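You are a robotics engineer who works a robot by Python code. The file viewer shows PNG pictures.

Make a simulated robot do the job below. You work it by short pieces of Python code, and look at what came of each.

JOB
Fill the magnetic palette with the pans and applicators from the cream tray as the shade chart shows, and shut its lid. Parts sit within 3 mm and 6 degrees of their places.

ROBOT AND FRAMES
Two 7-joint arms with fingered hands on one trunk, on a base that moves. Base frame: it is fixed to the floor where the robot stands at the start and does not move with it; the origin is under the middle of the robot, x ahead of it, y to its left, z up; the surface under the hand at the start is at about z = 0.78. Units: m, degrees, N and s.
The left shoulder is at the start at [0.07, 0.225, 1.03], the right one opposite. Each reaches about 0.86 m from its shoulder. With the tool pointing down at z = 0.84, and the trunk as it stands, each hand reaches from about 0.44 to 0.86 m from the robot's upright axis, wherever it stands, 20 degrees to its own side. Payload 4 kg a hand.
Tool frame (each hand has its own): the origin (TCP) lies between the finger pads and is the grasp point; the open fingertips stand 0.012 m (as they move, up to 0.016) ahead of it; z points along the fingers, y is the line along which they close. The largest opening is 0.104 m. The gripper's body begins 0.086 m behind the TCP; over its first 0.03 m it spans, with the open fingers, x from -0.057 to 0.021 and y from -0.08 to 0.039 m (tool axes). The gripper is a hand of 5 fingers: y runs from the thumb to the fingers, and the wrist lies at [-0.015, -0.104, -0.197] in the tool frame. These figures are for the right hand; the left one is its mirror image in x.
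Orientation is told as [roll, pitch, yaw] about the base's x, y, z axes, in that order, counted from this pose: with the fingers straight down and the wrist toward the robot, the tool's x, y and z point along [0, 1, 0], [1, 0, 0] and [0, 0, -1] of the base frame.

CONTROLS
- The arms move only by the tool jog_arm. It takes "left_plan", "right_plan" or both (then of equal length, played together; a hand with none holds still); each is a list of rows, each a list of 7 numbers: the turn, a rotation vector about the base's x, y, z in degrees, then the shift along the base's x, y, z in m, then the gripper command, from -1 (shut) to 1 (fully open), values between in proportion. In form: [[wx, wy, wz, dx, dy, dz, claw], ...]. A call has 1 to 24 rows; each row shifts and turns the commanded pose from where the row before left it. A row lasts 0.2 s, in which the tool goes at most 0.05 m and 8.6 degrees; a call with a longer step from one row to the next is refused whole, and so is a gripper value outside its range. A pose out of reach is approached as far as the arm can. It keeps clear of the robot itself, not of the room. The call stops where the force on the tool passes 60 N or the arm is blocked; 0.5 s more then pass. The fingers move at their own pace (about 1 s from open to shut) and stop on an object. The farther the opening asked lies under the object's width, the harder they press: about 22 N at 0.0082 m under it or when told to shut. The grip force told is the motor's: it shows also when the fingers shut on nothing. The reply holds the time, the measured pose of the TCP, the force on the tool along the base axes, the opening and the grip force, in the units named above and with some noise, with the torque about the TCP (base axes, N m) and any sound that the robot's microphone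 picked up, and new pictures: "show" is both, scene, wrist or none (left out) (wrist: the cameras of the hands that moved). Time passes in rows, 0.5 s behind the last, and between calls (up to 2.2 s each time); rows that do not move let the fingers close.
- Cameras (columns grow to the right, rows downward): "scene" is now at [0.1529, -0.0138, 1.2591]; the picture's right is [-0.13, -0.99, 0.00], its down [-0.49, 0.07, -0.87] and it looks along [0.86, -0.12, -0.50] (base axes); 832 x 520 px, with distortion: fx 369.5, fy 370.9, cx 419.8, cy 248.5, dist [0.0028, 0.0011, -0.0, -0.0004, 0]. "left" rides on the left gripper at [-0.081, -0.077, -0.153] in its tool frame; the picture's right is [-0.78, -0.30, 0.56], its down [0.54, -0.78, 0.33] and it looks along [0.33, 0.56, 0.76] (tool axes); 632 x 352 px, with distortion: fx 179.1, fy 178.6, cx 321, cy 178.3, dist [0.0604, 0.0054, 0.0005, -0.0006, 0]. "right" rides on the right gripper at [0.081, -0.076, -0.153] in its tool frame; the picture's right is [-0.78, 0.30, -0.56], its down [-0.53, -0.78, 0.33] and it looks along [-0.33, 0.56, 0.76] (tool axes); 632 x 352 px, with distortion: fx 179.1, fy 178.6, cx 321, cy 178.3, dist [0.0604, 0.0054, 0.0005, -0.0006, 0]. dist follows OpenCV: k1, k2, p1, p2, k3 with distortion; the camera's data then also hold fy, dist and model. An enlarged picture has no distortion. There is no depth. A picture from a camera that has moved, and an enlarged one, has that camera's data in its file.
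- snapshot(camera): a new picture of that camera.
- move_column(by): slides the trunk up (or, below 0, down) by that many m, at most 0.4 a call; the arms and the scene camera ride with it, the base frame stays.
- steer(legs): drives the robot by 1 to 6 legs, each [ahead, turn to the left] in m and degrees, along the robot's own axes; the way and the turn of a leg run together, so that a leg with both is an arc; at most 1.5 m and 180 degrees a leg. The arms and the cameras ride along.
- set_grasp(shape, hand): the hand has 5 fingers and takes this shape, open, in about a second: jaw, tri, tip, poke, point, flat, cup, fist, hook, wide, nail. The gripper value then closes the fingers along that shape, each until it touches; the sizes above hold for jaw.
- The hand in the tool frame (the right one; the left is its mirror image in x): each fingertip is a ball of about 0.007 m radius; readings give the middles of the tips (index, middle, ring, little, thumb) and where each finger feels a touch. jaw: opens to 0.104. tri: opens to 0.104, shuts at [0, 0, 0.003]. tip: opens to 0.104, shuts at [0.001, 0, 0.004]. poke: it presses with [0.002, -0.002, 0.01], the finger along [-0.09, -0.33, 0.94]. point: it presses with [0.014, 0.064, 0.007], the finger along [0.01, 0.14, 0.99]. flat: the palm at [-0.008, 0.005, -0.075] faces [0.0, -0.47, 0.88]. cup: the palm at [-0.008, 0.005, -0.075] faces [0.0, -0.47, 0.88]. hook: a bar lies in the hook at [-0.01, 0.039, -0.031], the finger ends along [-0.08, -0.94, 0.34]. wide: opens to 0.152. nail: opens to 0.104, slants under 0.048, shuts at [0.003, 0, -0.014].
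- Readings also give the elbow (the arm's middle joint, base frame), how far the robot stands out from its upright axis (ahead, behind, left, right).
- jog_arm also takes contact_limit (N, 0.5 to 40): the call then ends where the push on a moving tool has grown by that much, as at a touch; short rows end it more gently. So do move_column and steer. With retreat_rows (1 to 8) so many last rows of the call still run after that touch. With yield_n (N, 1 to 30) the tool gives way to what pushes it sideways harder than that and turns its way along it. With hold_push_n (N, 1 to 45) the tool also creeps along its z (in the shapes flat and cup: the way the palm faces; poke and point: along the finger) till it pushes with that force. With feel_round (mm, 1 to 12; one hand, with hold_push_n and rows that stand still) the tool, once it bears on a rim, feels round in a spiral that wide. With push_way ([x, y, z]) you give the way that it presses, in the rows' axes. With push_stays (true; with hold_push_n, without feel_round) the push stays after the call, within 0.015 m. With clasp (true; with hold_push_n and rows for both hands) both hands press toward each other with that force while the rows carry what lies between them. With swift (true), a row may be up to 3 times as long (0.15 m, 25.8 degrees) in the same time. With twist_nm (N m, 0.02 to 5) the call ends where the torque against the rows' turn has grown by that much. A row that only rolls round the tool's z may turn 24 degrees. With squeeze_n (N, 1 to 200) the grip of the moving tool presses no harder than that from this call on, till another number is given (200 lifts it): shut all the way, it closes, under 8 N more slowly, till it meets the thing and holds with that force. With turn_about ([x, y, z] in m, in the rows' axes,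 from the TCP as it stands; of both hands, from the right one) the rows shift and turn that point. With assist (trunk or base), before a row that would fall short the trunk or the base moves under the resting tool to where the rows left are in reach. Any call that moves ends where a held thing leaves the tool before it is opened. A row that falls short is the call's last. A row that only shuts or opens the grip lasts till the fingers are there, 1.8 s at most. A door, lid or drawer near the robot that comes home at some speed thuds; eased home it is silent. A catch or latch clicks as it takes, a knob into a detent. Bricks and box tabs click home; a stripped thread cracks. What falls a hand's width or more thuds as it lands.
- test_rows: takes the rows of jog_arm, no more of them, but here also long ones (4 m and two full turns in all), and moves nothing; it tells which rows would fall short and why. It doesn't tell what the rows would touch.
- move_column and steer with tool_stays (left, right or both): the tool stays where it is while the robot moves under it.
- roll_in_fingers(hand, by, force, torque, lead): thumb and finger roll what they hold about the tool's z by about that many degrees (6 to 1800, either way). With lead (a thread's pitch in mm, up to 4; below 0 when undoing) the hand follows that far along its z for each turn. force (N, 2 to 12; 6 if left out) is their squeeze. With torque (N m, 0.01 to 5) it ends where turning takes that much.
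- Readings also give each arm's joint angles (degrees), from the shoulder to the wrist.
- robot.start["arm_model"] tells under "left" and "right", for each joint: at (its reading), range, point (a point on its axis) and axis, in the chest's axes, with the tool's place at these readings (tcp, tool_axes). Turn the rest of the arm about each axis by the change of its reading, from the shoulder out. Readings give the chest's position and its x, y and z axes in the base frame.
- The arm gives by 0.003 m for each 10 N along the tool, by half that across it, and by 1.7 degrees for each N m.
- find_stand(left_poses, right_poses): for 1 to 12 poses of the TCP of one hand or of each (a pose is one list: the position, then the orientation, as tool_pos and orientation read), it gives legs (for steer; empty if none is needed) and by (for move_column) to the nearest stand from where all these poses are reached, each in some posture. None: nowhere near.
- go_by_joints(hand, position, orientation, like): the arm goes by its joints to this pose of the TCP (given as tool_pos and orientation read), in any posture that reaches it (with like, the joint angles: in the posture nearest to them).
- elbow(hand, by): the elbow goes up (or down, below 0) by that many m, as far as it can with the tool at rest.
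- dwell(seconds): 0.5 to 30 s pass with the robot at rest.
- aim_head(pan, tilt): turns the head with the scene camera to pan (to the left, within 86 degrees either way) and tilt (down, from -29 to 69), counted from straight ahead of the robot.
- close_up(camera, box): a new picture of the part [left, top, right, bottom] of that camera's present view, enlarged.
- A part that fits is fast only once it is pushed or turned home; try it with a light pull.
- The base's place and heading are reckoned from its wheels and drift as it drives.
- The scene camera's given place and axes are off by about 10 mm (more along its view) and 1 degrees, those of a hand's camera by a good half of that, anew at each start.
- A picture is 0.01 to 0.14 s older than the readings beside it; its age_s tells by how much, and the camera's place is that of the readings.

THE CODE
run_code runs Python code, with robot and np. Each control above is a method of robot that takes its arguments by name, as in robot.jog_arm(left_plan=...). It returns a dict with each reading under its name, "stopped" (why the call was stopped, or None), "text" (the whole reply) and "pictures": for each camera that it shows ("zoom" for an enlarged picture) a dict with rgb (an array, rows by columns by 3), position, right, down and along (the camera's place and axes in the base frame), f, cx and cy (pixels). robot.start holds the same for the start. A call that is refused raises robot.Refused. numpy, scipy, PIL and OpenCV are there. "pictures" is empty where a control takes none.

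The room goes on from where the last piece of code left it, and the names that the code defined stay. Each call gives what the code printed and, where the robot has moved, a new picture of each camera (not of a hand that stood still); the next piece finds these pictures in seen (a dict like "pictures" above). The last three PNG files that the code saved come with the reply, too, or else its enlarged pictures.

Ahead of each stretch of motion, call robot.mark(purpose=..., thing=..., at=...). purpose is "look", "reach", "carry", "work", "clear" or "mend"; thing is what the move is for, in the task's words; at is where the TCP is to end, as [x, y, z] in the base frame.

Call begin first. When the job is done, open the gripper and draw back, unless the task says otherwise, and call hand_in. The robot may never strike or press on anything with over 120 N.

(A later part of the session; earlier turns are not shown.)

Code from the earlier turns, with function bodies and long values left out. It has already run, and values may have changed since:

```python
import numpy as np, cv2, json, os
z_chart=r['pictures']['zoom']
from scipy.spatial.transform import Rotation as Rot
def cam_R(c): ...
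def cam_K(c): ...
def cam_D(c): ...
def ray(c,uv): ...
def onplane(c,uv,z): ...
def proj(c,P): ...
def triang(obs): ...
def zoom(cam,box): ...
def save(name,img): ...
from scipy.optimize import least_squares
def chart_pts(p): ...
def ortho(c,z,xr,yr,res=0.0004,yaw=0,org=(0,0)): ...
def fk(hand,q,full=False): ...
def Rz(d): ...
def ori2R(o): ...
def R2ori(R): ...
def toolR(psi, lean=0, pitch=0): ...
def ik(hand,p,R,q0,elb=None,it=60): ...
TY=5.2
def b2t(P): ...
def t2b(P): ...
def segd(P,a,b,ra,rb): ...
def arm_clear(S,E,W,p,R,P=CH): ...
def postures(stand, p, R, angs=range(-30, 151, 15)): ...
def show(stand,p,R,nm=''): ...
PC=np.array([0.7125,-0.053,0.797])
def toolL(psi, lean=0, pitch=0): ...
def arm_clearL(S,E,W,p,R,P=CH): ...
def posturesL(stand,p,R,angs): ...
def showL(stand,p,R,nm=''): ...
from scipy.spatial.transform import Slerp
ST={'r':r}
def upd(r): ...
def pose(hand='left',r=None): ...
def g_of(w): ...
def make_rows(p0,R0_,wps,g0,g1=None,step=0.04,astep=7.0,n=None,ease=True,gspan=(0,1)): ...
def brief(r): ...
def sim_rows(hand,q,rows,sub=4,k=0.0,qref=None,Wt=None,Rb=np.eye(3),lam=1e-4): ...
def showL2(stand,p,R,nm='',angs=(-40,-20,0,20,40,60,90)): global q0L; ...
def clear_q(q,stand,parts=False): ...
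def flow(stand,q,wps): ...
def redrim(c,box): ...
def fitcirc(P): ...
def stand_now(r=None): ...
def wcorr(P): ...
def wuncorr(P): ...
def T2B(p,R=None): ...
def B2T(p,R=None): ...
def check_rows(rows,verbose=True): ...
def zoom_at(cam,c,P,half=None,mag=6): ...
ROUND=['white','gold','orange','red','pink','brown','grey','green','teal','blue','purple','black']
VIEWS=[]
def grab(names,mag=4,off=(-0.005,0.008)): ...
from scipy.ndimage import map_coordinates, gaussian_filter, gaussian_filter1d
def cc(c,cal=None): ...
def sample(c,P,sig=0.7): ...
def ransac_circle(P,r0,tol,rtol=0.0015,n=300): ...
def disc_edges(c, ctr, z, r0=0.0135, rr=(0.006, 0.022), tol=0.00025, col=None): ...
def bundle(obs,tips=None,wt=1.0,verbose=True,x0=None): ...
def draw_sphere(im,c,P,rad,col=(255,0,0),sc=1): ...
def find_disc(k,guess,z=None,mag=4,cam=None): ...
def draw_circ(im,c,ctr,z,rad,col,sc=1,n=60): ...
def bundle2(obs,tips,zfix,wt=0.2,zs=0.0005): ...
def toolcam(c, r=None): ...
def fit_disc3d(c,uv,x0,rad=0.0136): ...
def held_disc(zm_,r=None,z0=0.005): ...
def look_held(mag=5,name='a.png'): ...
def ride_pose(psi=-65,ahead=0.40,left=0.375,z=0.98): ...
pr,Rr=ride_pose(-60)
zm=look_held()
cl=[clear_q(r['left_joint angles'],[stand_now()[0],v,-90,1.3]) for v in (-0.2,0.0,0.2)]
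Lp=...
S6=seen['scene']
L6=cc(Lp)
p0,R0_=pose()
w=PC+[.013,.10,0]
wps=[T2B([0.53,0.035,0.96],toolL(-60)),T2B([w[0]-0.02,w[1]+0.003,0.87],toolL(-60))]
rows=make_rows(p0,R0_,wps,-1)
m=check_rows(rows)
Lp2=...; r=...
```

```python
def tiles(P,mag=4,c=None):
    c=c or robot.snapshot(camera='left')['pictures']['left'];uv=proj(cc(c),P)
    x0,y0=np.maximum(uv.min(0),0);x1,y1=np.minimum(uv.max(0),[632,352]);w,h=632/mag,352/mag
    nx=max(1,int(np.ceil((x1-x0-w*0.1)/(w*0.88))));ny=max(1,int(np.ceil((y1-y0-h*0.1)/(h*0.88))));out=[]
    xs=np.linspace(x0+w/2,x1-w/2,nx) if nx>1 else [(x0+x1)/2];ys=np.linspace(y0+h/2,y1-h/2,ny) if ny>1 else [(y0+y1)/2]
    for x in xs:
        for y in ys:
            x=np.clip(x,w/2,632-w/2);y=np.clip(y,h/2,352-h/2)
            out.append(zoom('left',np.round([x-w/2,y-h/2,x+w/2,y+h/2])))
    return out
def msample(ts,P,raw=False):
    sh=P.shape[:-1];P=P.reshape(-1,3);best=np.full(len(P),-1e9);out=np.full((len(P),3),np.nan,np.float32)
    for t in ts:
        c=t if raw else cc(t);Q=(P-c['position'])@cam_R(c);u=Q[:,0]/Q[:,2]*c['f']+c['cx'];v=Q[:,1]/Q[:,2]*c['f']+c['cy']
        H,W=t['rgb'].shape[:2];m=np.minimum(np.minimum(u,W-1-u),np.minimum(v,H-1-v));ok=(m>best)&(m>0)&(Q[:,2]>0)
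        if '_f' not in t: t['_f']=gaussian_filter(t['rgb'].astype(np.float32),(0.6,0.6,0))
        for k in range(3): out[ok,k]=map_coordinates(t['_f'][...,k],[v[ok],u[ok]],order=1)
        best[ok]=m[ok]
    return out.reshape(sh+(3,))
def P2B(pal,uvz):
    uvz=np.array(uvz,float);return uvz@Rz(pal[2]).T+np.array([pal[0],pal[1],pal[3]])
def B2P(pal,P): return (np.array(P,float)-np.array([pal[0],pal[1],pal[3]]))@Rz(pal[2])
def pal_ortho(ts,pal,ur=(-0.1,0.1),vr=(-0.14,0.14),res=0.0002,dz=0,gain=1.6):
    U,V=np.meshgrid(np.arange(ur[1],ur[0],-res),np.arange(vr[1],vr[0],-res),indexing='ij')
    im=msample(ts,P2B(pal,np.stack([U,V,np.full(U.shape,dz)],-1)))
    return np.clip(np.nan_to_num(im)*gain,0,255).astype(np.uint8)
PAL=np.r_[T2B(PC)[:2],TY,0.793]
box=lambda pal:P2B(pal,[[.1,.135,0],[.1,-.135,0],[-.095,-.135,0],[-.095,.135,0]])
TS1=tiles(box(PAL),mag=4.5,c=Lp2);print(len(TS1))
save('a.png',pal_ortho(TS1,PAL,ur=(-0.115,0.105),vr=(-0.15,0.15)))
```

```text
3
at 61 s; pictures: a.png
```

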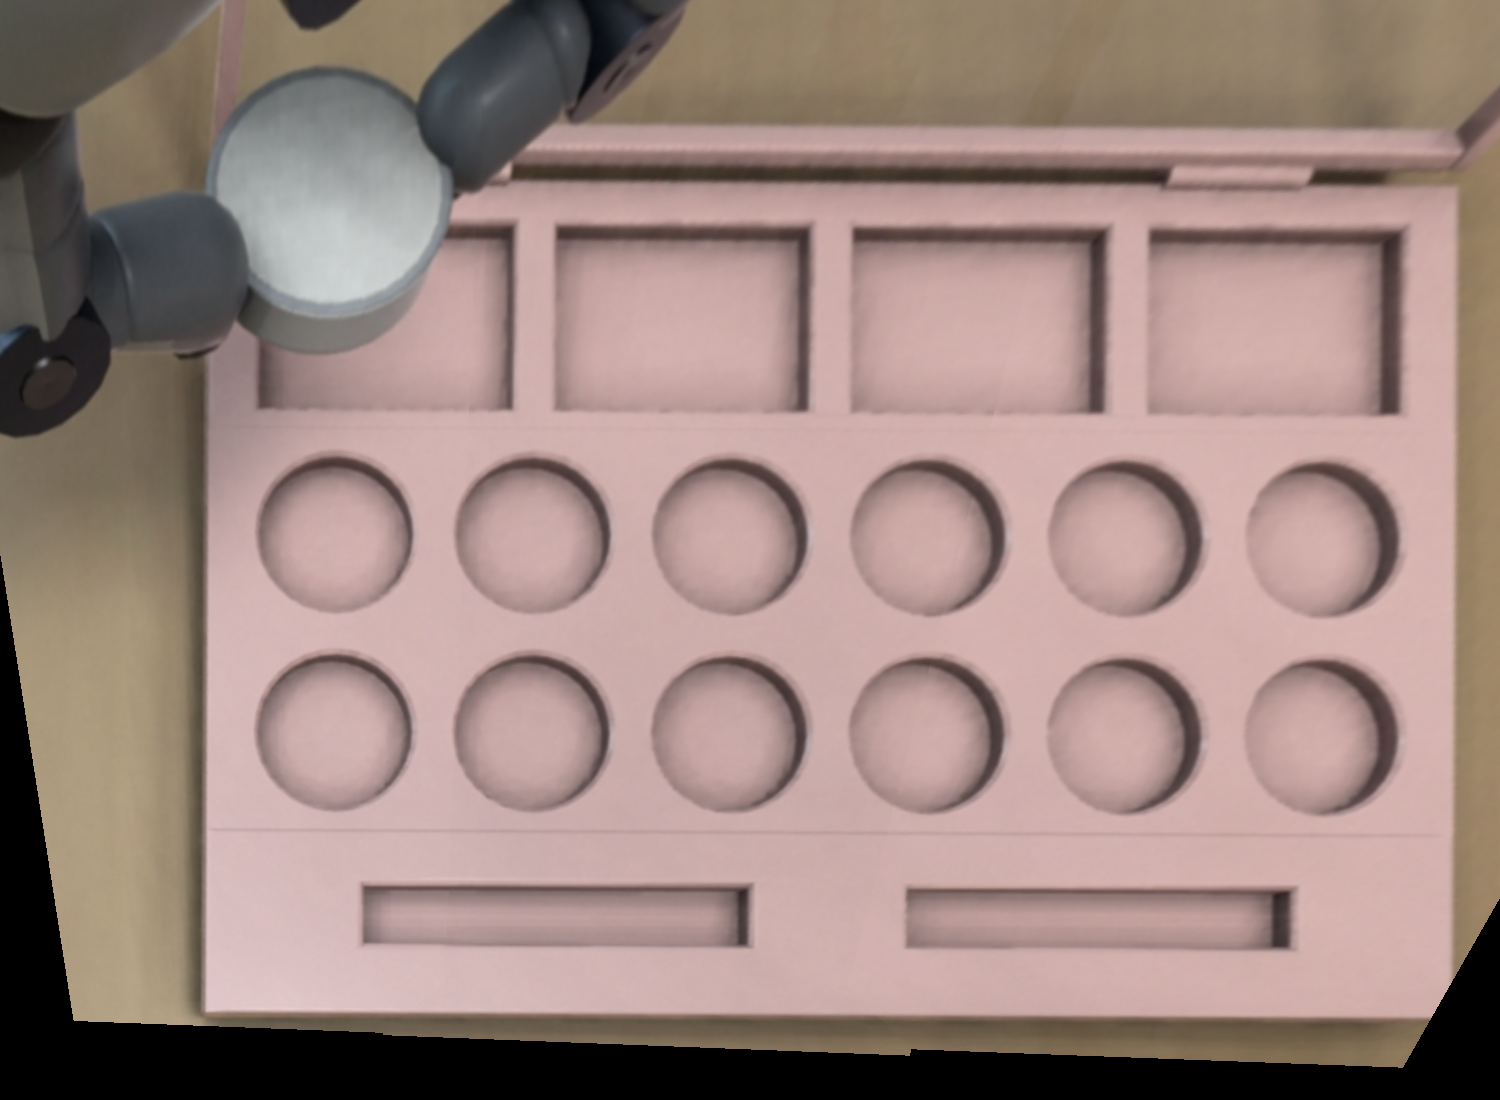

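```python
M=dict(pitch=0.0396,u1=0.0128,u2=-0.0268,R=0.0157,ru=0.0560,rw=0.0256,rh=0.0184,rp=0.0594,su=-0.0632,sv=0.0544,sl=0.0388,sw=0.006,bw=0.125,bf=-0.083,bb=0.083)
WELL={}
def wells(M):
    W={}
    for i,k in enumerate(ROUND): W[k]=np.array([M['u1'] if i<6 else M['u2'],(2.5-i%6)*M['pitch']])
    for i,k in enumerate(['creamR','pinkR','orangeR','brownR']): W[k]=np.array([M['ru'],(1.5-i)*M['rp']])
    W['blackA']=np.array([M['su'],M['sv']]);W['purpleA']=np.array([M['su'],-M['sv']]);return W
def model_edges(M,skip=()):
    W=wells(M);P=[];N=[];K=[]
    def line(a,b,n,k,m):
        for t in np.linspace(0.1,0.9,m): P.append(np.array(a)*(1-t)+np.array(b)*t);N.append(n);K.append(k)
    for k,c in W.items():
        if k in skip: continue
        if k in ROUND:
            for a in np.radians(np.arange(0,360,15)):
                n=np.array([np.cos(a),np.sin(a)]);P.append(c+M['R']*n);N.append(n);K.append(k)
        else:
            hu,hv=(M['rh'],M['rw']) if k[-1]=='R' else (M['sw'],M['sl'])
            for s_ in(1,-1):
                line(c+[s_*hu,-hv],c+[s_*hu,hv],[s_,0],k,10);line(c+[-hu,s_*hv],c+[hu,s_*hv],[0,s_],k,7 if k[-1]=='R' else 3)
    line([M['bf'],-M['bw']],[M['bf'],M['bw']],[1,0],'body',30)
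    for s_ in(1,-1): line([M['bf'],s_*M['bw']],[M['bb'],s_*M['bw']],[0,-s_],'body',20)
    return np.array(P),np.array(N,float),np.array(K)   # normal points to the bright top face
def ispink(I):
    return (I[...,0]>I[...,1]*1.10)&(I[...,0]<I[...,1]*1.45)&(I[...,2]>I[...,1]*0.88)&(I[...,2]<I[...,1]*1.15)
def find_edges(ts,pal,M,skip,rng,raw=False):
    P,N,K=model_edges(M,skip);s_=np.arange(-rng-0.001,rng+0.00101,0.00005)
    Q=P[:,None,:]+N[:,None,:]*s_[None,:,None];Q3=P2B(pal,np.concatenate([Q,np.zeros(Q.shape[:2]+(1,))],-1))
    I=msample(ts,Q3,raw);ok=~np.isnan(I).any((1,2));I=np.nan_to_num(I)
    G=gaussian_filter1d(np.log(I[...,0]+I[...,2]+8),4,axis=1,order=1)/0.05  # per mm
    j=np.argmax(G[:,20:-20],1)+20;ii=np.arange(len(P));gm=G[ii,j]
    ok&=(gm>0.05)&(j>20)&(j<len(s_)-21)&ispink(I[ii,np.minimum(j+18,len(s_)-1)])
    ok&=ispink(I[ii,np.maximum(j-18,0)])|(K=='body')
    return Q3[ii,j],ok,gm,K,s_[j]
def fit_pal(ts,pal,skip=(),rngs=(0.003,0.001,0.0007),freez=True,freeM=(),verbose=True,Mx=None,tilt=False):
    Mx=dict(Mx or M);pal=np.array(pal,float);cam=cc(ts[0])['position']
    for rng in rngs:
        E,ok,gm,K,sj=find_edges(ts,pal,Mx,skip,rng);D=E[ok]-cam;pal0=pal.copy();M0=dict(Mx)
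        wgt=np.where(K[ok]=='body',0.5,1.0)
        def f(x):
            pl=pal0+np.r_[x[0],x[1],np.degrees(x[2]*10),x[3] if freez else 0];m=dict(M0)
            for i,k in enumerate(freeM): m[k]=M0[k]+x[4+i]
            P,N,_=model_edges(m,skip) if freeM else PN
            X=B2P(pl,cam+D*((pl[3]-cam[2])/D[:,2])[:,None])[:,:2]
            f.pl,f.m=pl,m
            return np.r_[((X-P[ok])*N[ok]).sum(1)/0.00015*wgt,x[3]/0.02]
        PN=model_edges(M0,skip)
        s_=least_squares(f,np.zeros(4+len(freeM)),loss='cauchy',f_scale=max(1.0,rng/0.001*1.5),x_scale=0.001,diff_step=None);res=f(s_.x)[:-1];pal,Mx=f.pl,f.m
    if verbose: print('pal',pal.round(4),'n',ok.sum(),'inl',(np.abs(res)<2).sum(),'mad mm %.3f'%(np.median(np.abs(res))*0.15))
    fit_pal.last=(E,ok,K,res)
    return pal,Mx
PAL1=np.r_[P2B(PAL,[-0.0148,-0.016,0])[:2],TY-0.2,0.793]
PAL1,M=fit_pal(TS1,PAL1,freez=False,freeM=('pitch','u1','u2','R','ru','rw','rh','rp','su','sv','sl','sw','bw'))
print({k:round(v*1000,2) for k,v in M.items()})
def draw_model(im,ur,vr,res,skip=()):
    P,N,K=model_edges(M,skip)
    for p in P: cv2.circle(im,(int(round((vr[1]-p[1])/res)),int(round((ur[1]-p[0])/res))),1,(0,0,255),-1)
    return im
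im=pal_ortho(TS1,PAL1);save('a.png',draw_model(im,(-0.1,0.1),(-0.14,0.14),0.0002))
E,ok,K,res=fit_pal.last
for k in np.unique(K): print(k,np.median(res[K[ok]==k]).round(2),np.std(res[K[ok]==k]).round(2),end='; ')
```

```text
pal [ 0.7009 -0.005   4.8966  0.793 ] n 526 inl 505 mad mm 0.055
{'pitch': np.float64(39.45), 'u1': np.float64(12.6), 'u2': np.float64(-26.86), 'R': np.float64(15.41), 'ru': np.float64(55.96), 'rw': np.float64(25.36), 'rh': np.float64(18.52), 'rp': np.float64(59.17), 'su': np.float64(-63.48), 'sv': np.float64(54.25), 'sl': np.float64(38.38), 'sw': np.float64(5.97), 'bw': np.float64(125.32), 'bf': -83.0, 'bb': 83.0}
black -0.6 0.72; blackA 0.19 0.59; blue 0.1 0.92; body -0.01 0.58; brown -0.63 0.9; brownR -0.4 0.91; creamR 0.09 0.55; gold 0.33 0.65; green 0.34 1.01; grey 0.31 1.12; orange 0.01 0.79; orangeR -0.01 0.69; pink -0.39 0.99; pinkR 0.26 0.6; purple -0.2 0.87; purpleA -0.06 0.46; red 0.05 0.82; teal 0.03 0.93; white 0.18 0.7;
at 61 s; pictures: a.png
```

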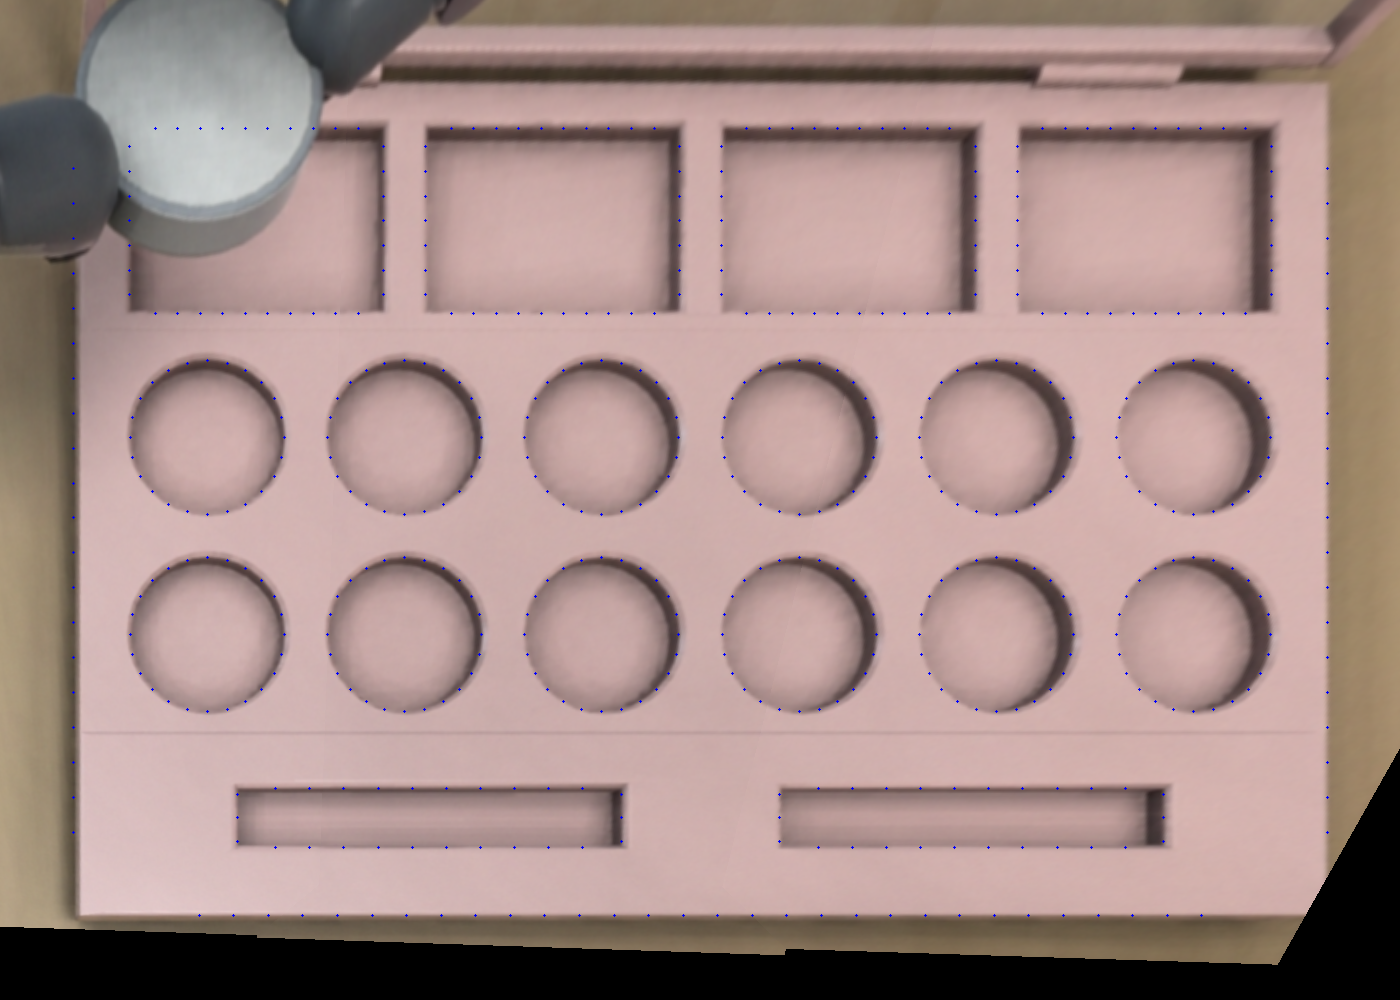

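```python
def Rp(pal,psi,lean=0,pitch=0): return Rz(pal[2])@toolL(psi,lean,pitch)
held=np.array([-0.0018,-0.0018,-0.0138])
Rg=Rp(PAL1,-60);w=P2B(PAL1,[*wells(M)['white'],0]);tg=w-Rg@held;tg[2]=0.797
p0,R0_=pose();rows=make_rows(p0,R0_,[(tg,Rg)],-1,step=0.03);check_rows(rows)
robot.mark(purpose='carry',thing='white round pan to its well',at=[*tg[:2],0.786])
r=upd(robot.jog_arm(left_plan=rows));brief(r);print(tg,r.get('left_touch'))
TS2=tiles(box(PAL1),mag=3.5);print(len(TS2))
PAL2,_=fit_pal(TS2,PAL1,skip=('white',))
PAL2b,_=fit_pal(TS2,PAL1,skip=('white',),freez=False)
zm=look_held(name='b.png');held_disc(zm,z0=-0.0138)
im=pal_ortho(TS2,PAL2);save('a.png',draw_model(im,(-0.1,0.1),(-0.14,0.14),0.0002))
```

```text
rows 4 clear [321. 196. 189. 125. 212. 210.] swivel end 31 q end [ -9.  29.  49.  71.  42. -55. -27.]
stop: None t 62.3 L [0.7067, 0.0937, 0.7968] [-0.4, 0.0, -55.1] F [-0.4, 0.1, 0.0] w 0.0248 gf 4.4 elb [0.3961, 0.3507, 1.0195] q [-8.2, 29.2, 49.7, 70.5, 41.6, -54.8, -27.7] base [-0.0041, 0.3603, -85.0] chest z 1.2997
[0.7075 0.0938 0.797 ] [[-0.0018, 0.0148, -0.0142], None, None, None, [-0.0016, -0.0164, -0.0153]]
6
pal [ 0.7017 -0.005   4.9908  0.7926] n 449 inl 407 mad mm 0.086
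pal [ 0.7014 -0.0046  4.9931  0.793 ] n 456 inl 381 mad mm 0.144
flat fit [-0.16 -0.98] r 13.62 n 62 | 3d [ -0.23  -1.   -13.9 ] tilt deg [ 0.5 -0.5] rms 0.087
at 62 s; pictures: scene, left, b.png, a.png
```

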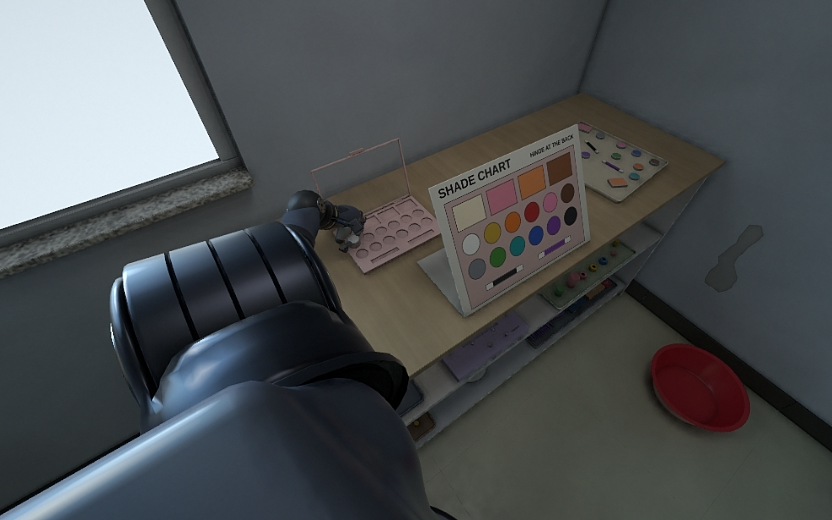

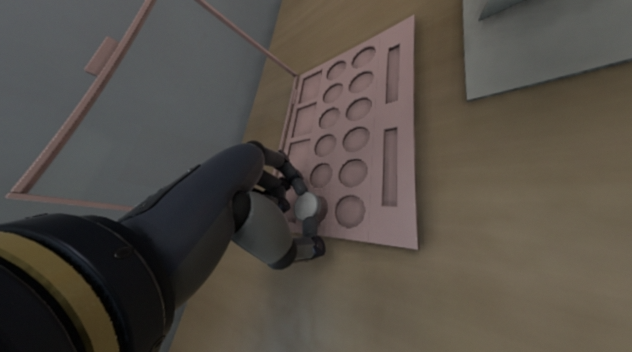

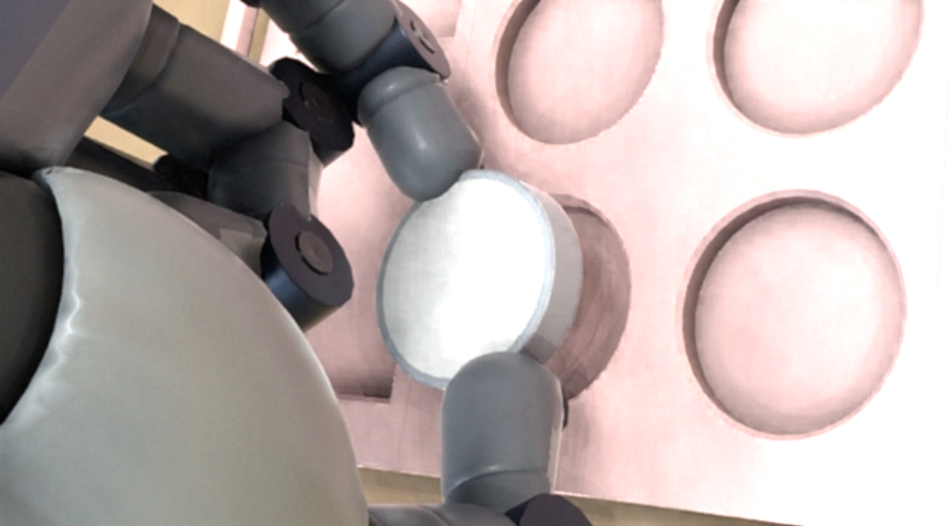

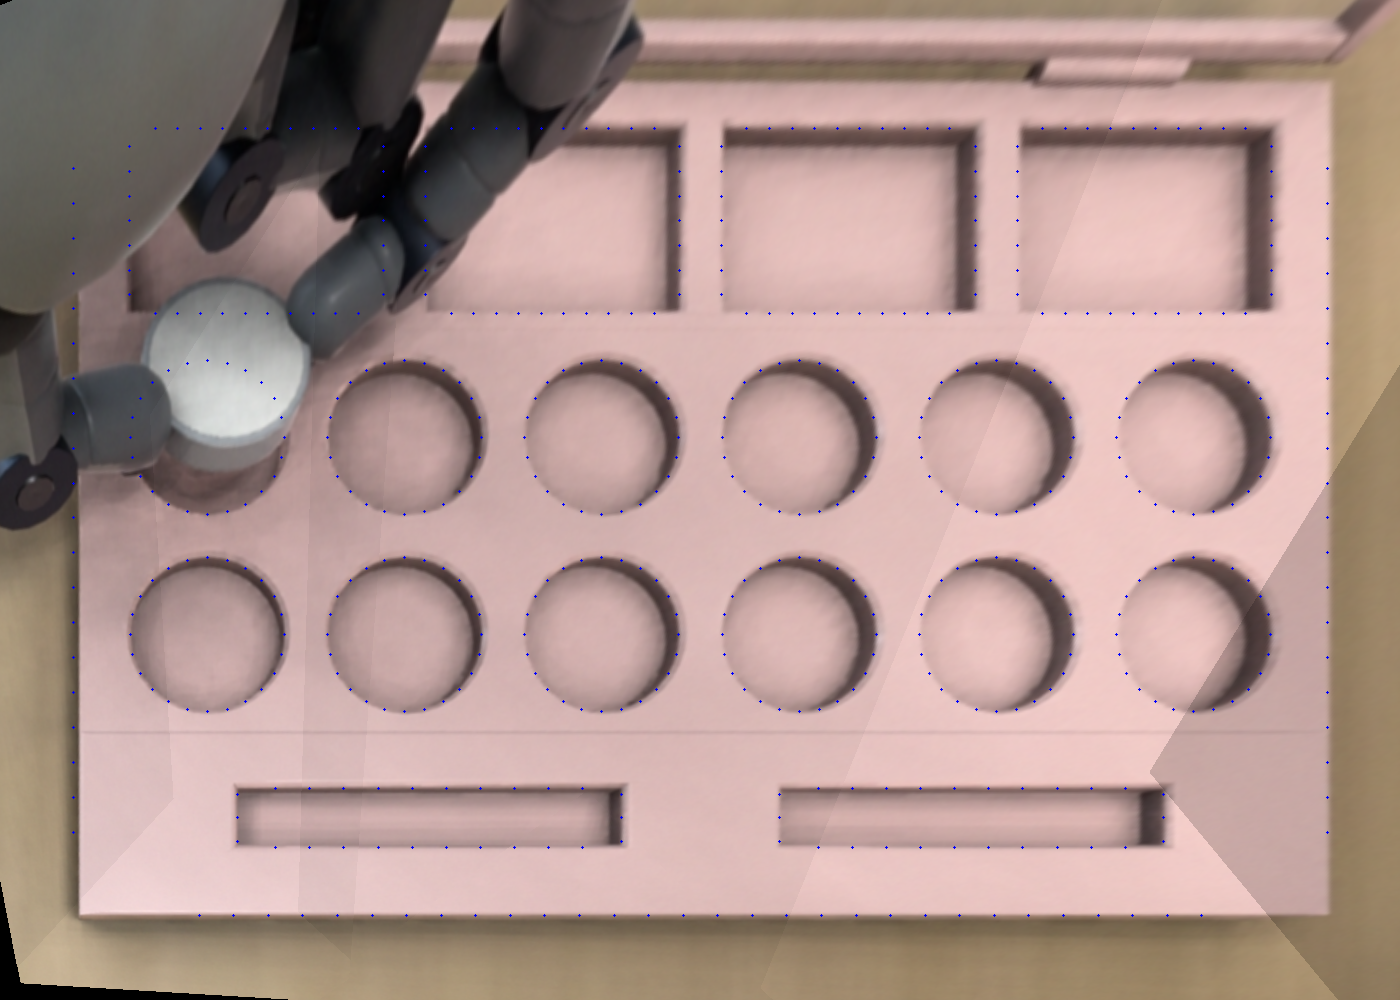

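```python
def mount_from(c,r):
    p,R=pose('left',r);return R.T@(np.array(c['position'])-p),R.T@cam_R(c)
ms=[mount_from(v['c'],v['r']) for v in VIEWS]+[mount_from(TS2[0],ST['r']),mount_from(TS2[-1],ST['r']),mount_from(zm,ST['r'])]
print(np.array([m[0] for m in ms])*1000);print([t['position'] for t in TS2])
MT=np.mean([m[0] for m in ms],0);MR=Rot.from_matrix([m[1] for m in ms]).mean().as_matrix()
print(np.degrees([(Rot.from_matrix(m[1]@MR.T)).as_rotvec() for m in ms]).round(2))
def campose(c):
    R=cam_R(c)@MR.T;return np.array(c['position'])-R@MT,R
def toolcam(c,r=None):
    d=dict(c);d['position']=MT.copy();d['right'],d['down'],d['along']=MR.T;return cc(d)
x,e=held_disc(zm,z0=-0.0138)
pt,Rt=campose(TS2[0]);panB=pt+Rt@np.r_[e['c'],-0.0138]
err=np.r_[wells(M)['white'],0]-B2P(PAL2,panB);print('pan->well (pal frame) mm',err*1000)
d=Rz(PAL2[2])@err;dz=0.788-pt[2]
rows=[[0,0,0,d[0]*.6,d[1]*.6,dz*.6,-1],[0,0,0,d[0]*.4,d[1]*.4,dz*.4,-1]]
r=upd(robot.jog_arm(left_plan=rows));brief(r);print(d)
TS3=tiles(box(PAL2),mag=3.5)
PAL3,_=fit_pal(TS3,PAL2,skip=('white',))
zm=look_held(name='b.png');x,e=held_disc(zm,z0=-0.0138)
pt,Rt=campose(TS3[0]);panB=pt+Rt@np.r_[e['c'],-0.0138]
err=np.r_[wells(M)['white'],0]-B2P(PAL3,panB);print('pan->well (pal frame) mm',err*1000)
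```

```text
[[ -80.2785  -75.7923 -151.1256]
 [ -80.1136  -74.6773 -151.9803]
 [ -80.6289  -77.7798 -150.6183]
 [ -81.5783  -76.1957 -152.3749]
 [ -81.9736  -74.954  -151.8729]
 [ -80.5611  -76.5525 -151.9413]
 [ -80.5611  -76.5525 -151.9413]
 [ -80.5611  -76.5525 -151.9413]]
[array([0.5977, 0.111 , 0.9493]), array([0.5977, 0.111 , 0.9493]), array([0.5977, 0.111 , 0.9493]), array([0.5977, 0.111 , 0.9493]), array([0.5977, 0.111 , 0.9493]), array([0.5977, 0.111 , 0.9493])]
[[ 0.14  0.09  0.06]
 [-0.02  0.04  0.01]
 [-0.07 -0.06  0.04]
 [ 0.03  0.03  0.1 ]
 [ 0.1   0.01  0.14]
 [-0.06 -0.04 -0.12]
 [-0.06 -0.04 -0.12]
 [-0.06 -0.04 -0.12]]
flat fit [-0.59 -0.69] r 13.6 n 62 | 3d [ -0.5   -0.54 -13.64] tilt deg [ 0.6 -0.6] rms 0.088
pan->well (pal frame) mm [ -0.2666  -0.1015 -18.2844]
stop: None t 63.2 L [0.7066, 0.0943, 0.7869] [-0.3, -0.1, -55.1] F [0.1, -0.8, -0.5] w 0.0248 gf 4.8 elb [0.3915, 0.3486, 1.0213] q [-7.8, 29.1, 49.4, 68.8, 41.9, -53.4, -28.8] base [-0.0041, 0.3603, -85.0] chest z 1.2997
[-0.0003 -0.0001 -0.0183]
pal [ 0.7019 -0.0055  5.0089  0.7915] n 450 inl 394 mad mm 0.100
flat fit [-0.53 -0.64] r 13.59 n 61 | 3d [ -0.37  -0.43 -13.51] tilt deg [ 0.6 -0.5] rms 0.079
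pan->well (pal frame) mm [-0.0304 -0.2785 -9.7643]
at 63 s; pictures: scene, left, b.png
```

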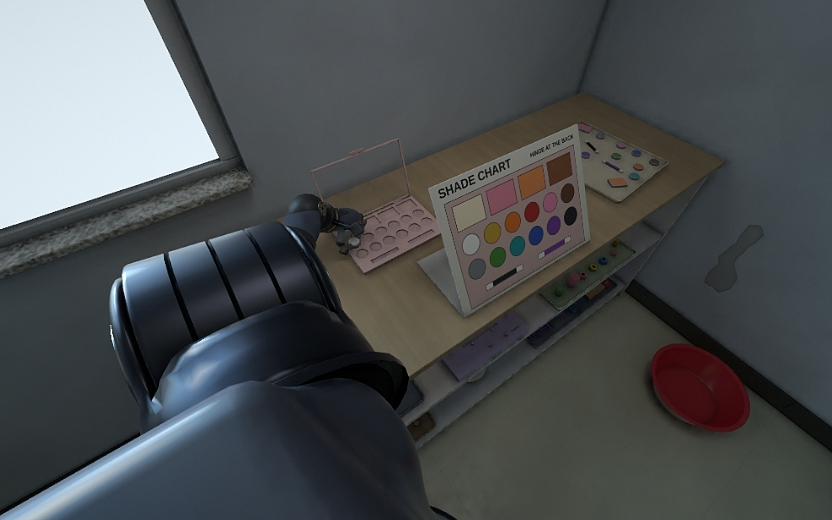

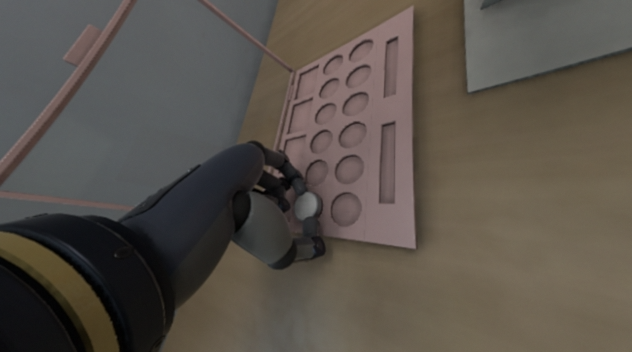

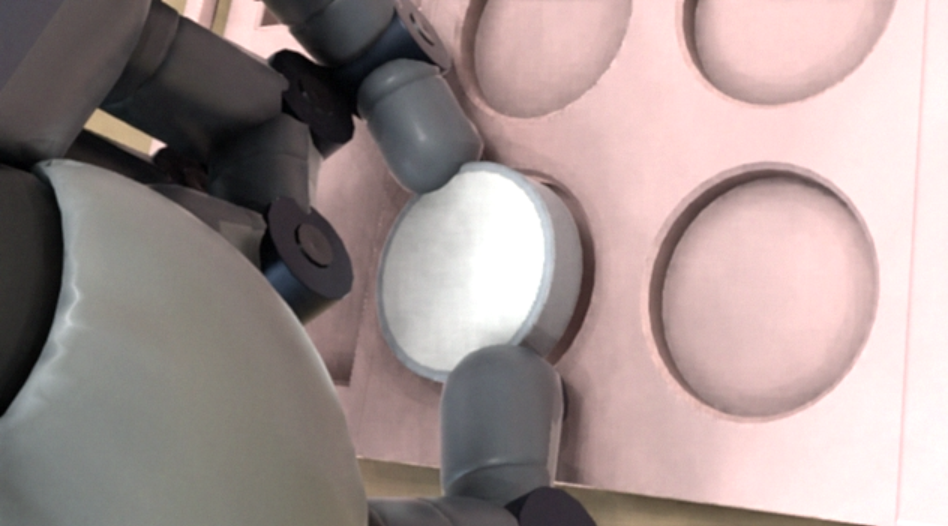

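```python
d=Rz(PAL3[2])@err
rows=[[0,0,0,d[0],d[1],-0.0012,-1],[0,0,0,0,0,-0.001,-1],[0,0,0,0,0,-0.001,-1],[0,0,0,0,0,-0.001,-1]]
r=upd(robot.jog_arm(left_plan=rows,contact_limit=2.0));brief(r);print(r.get('left_touch'))
TS4=tiles(box(PAL2),mag=3.5)
PAL4,_=fit_pal(TS4,PAL3,skip=('white',))
zm=look_held(name='b.png');x,e=held_disc(zm,z0=-0.0138)
pt,Rt=campose(TS4[0]);panB=pt+Rt@np.r_[e['c'],-0.0138]
err=np.r_[wells(M)['white'],0]-B2P(PAL4,panB);print('pan->well (pal frame) mm',err*1000)
if np.linalg.norm(err[:2])<0.0009:
    robot.mark(purpose='clear',thing='white round pan',at=(pose()[0]+[0,0,0.02]).tolist())
    r=upd(robot.jog_arm(left_plan=[[0,0,0,0,0,0,g_of(0.036)]]));brief(r);print(r['left_fingertips'],r.get('left_touch'),[l for l in r['text'].split('\n') if 'sound' in l or 'hear' in l])
    zm=look_held(name='a.png');x,e=held_disc(zm,z0=-0.0095)
```

```text
stop: None t 64.2 L [0.7066, 0.0947, 0.7855] [-0.3, -0.1, -55.1] F [1.1, 0.9, 0.6] w 0.0248 gf 4.6 elb [0.3949, 0.3464, 1.0218] q [-7.5, 29.1, 49.2, 68.0, 42.1, -52.8, -29.2] base [-0.0041, 0.3603, -85.0] chest z 1.2997
[[-0.0017, 0.0145, -0.0121], None, None, None, [-0.0021, -0.0162, -0.0135]]
pal [ 0.7008 -0.0048  5.0036  0.7922] n 443 inl 394 mad mm 0.094
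flat fit [-0.53 -0.69] r 13.6 n 56 | 3d [ -0.53  -0.61 -13.77] tilt deg [ 0.5 -0.6] rms 0.073
pan->well (pal frame) mm [-0.3497 -0.1056 -6.5522]
stop: None t 65.5 L [0.7067, 0.0929, 0.7848] [-0.4, -0.1, -55.4] F [-0.4, -0.8, 0.9] w 0.0379 gf 0.0 elb [0.395, 0.3477, 1.0203] q [-7.5, 29.3, 49.1, 67.7, 42.6, -52.8, -29.8] base [-0.0041, 0.3603, -85.0] chest z 1.2997
[[-0.0021, 0.0242, -0.014], [0.0087, -0.0026, -0.0569], [0.0252, -0.0047, -0.0638], [0.0368, -0.0067, -0.0695], [-0.0012, -0.0276, -0.0145]] [[-0.006, 0.0195, -0.0066], None, None, None, [0.0004, -0.0262, -0.0064]] []
flat fit [ 0.32 -0.34] r 13.64 n 56 | 3d [ 0.46 -0.16 -9.22] tilt deg [0.6 0.1] rms 0.039
at 66 s; pictures: scene, left, b.png, a.png
```

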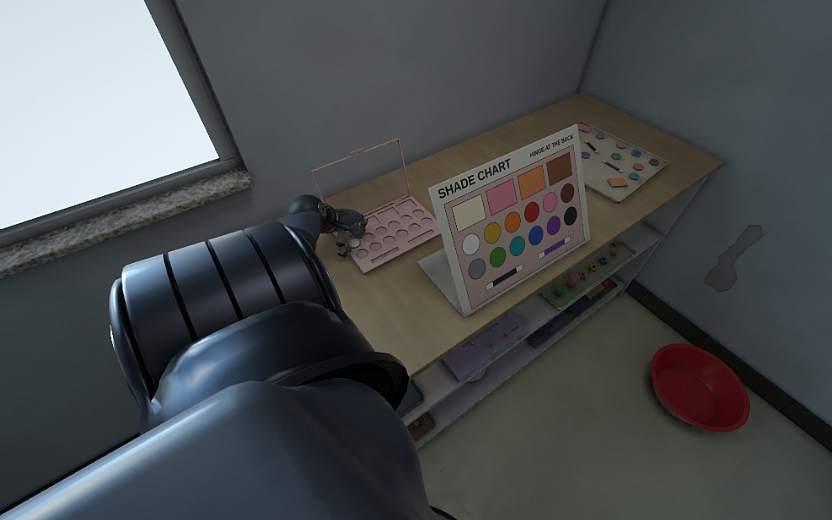

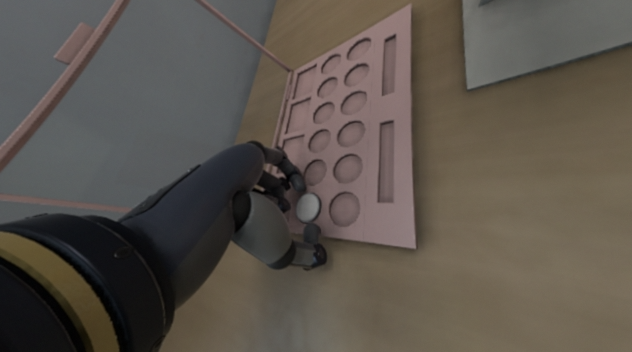

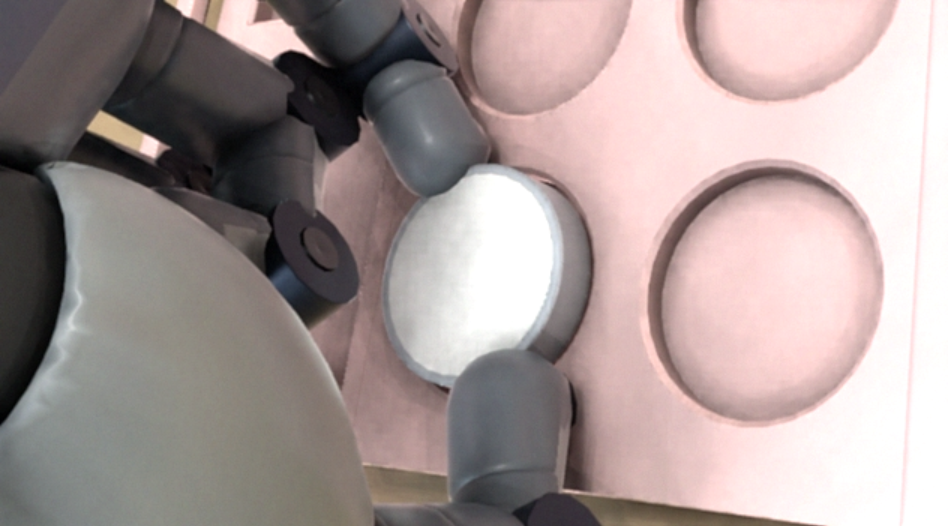

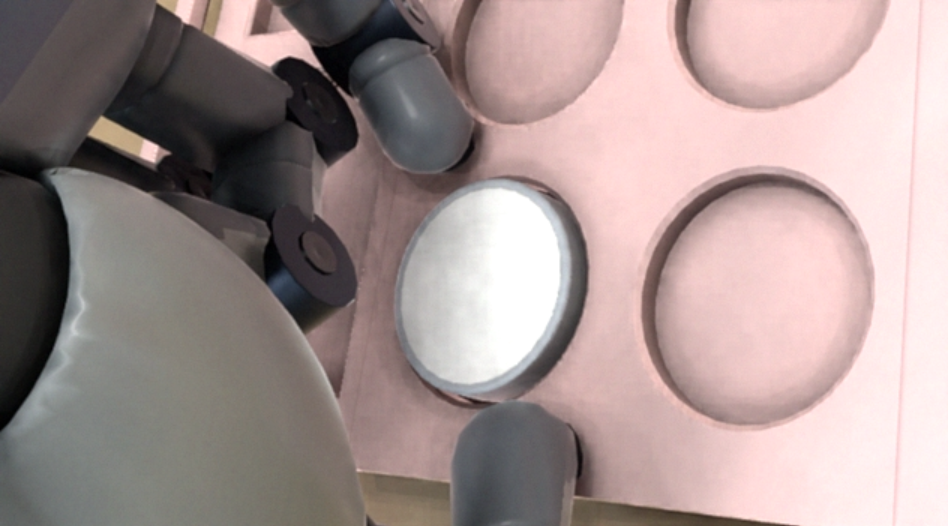

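```python
# chart layout (normalised a: left->right, b: bottom->top) from the first enlarged head picture
Hc=cv2.getPerspectiveTransform(np.float32([[132,77],[653,28],[683,395],[176,502]]),np.float32([[0,0],[1400,0],[1400,1000],[0,1000]]))
rect=cv2.warpPerspective(z_chart['rgb'],Hc,(1400,1000),flags=cv2.INTER_CUBIC)
guess=np.array([[239,275],[318,263],[394,251],[467,240],[537,229],[603,218],[247,358],[326,344],[402,330],[474,317],[543,305],[610,293]],np.float32)
gr=cv2.perspectiveTransform(guess[None],Hc)[0]
def blob(im,c,rad):
    x,y=int(c[0]),int(c[1]);L=np.log(gaussian_filter(im.astype(np.float32),(1.5,1.5,0))+8)
    A=np.radians(np.arange(0,360,6));rr=np.arange(rad*0.6,rad*1.35,0.5)
    X=c[0]+np.outer(np.cos(A),rr);Y=c[1]+np.outer(np.sin(A),rr)
    I=np.stack([map_coordinates(L[...,k],[Y,X],order=1,mode='nearest') for k in range(3)],-1)
    G=gaussian_filter1d(I,2,axis=1,order=1);m=np.linalg.norm(np.maximum(G,0),axis=2);j=m.argmax(1)
    pts=np.c_[X[np.arange(len(A)),j],Y[np.arange(len(A)),j]]
    return ransac_circle(pts,rad,2.0,rtol=rad*0.12)
CC_ab=[]
for g_ in gr:
    b_=blob(rect,g_,78);CC_ab.append([b_[0][0]/1400,1-b_[0][1]/1000]);print(b_[0].round(1),round(b_[1],1),b_[2].sum(),end='; ')
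CC_ab=np.array(CC_ab)
def chartP(ch,ab):
    x,y,yaw,lean,w=ch;h=w/1.4;ab=np.array(ab,float)
    ex=np.array([np.sin(yaw),-np.cos(yaw),0]);ef=np.array([np.cos(yaw),np.sin(yaw),0]);up=ef*np.sin(lean)+np.array([0,0,np.cos(lean)])
    return np.array([x,y,0.782])+ab[...,:1]*w*ex+ab[...,1:]*h*up
def csample(c,P):
    sh=P.shape[:-1];P=P.reshape(-1,3);Q=(P-np.array(c['position']))@cam_R(c)
    x=Q[:,0]/Q[:,2];y=Q[:,1]/Q[:,2];k1,k2,p1,p2,k3=cam_D(c);r2=x*x+y*y;g=1+k1*r2+k2*r2**2
    K=cam_K(c);u=K[0,0]*(x*g+2*p1*x*y+p2*(r2+2*x*x))+K[0,2];v=K[1,1]*(y*g+p1*(r2+2*y*y)+2*p2*x*y)+K[1,2]
    return cv2.remap(c['rgb'],u.reshape(sh).astype(np.float32),v.reshape(sh).astype(np.float32),cv2.INTER_CUBIC)
# first fit from hand-picked points in the riding-pose picture
pts={0:[311,166],1:[316,134],2:[322,105],3:[327,80],4:[331,56],5:[335,34],6:[342,175],7:[345,146],8:[349,119],9:[352,93],10:[355,70],11:[358,49]}
ab=np.vstack([CC_ab,[[0,0],[1,0]]]);uv=np.vstack([np.array(list(pts.values()),float),[[380,218],[390,52]]])
s_=least_squares(lambda ch:(proj(L6,chartP(ch,ab))-uv).ravel(),[0.39,-0.03,0.08,0.51,0.42]);CH0=s_.x;print('\n',CH0,np.degrees(CH0[2:4]),s_.fun.round(1))
print(B2T(chartP(CH0,[[0,0],[1,0],[1,1],[0,1]])))
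A_,B_=np.meshgrid((np.arange(-50,1450))/1400,1-(np.arange(-50,1050))/1000)
save('a.png',cv2.resize(cv2.convertScaleAbs(csample(L6,chartP(CH0,np.stack([A_,B_],-1))),alpha=1.5),None,fx=0.6,fy=0.6))
# lid corners from two hand-camera views
c3=TS4[0];V1=cc(Lp2);V2=cc(robot.snapshot(camera='left')['pictures']['left'])
save('b.png',cv2.resize(cv2.convertScaleAbs(np.vstack([V1['rgb'],V2['rgb']]),alpha=1.6),None,fx=2,fy=2,interpolation=cv2.INTER_CUBIC))
```

```text
[204.  492.2] 79.2 60; [403.9 491.5] 78.6 60; [603.4 490.7] 78.5 60; [802.1 489.9] 78.2 60; [1001.1  489.2] 78.5 60; [1199.7  488.5] 77.9 60; [203.9 692.4] 78.8 60; [404.  691.6] 78.2 60; [603.6 690.7] 78.3 60; [802.6 689.7] 78.1 60; [1001.7  688.8] 78.0 60; [1200.3  687.9] 77.4 60; 
 [ 0.3905 -0.0316  0.0641  0.5231  0.4221] [ 3.6749 29.9687] [ 0.6 -0.7  1.1  0.1  0.1  0.8 -0.4 -0.1 -0.2 -0.1 -0.3 -0.6 -0.2  0.   0.4 -0.6 -0.2 -0.5 -0.1  0.8 -0.2  0.8 -0.4  0.2 -0.6  0.7  0.3 -1.1]
[[ 0.3861 -0.0669  0.782 ]
 [ 0.3748 -0.4888  0.782 ]
 [ 0.5254 -0.4928  1.0432]
 [ 0.5366 -0.0709  1.0432]]
at 66 s; pictures: a.png, b.png
```

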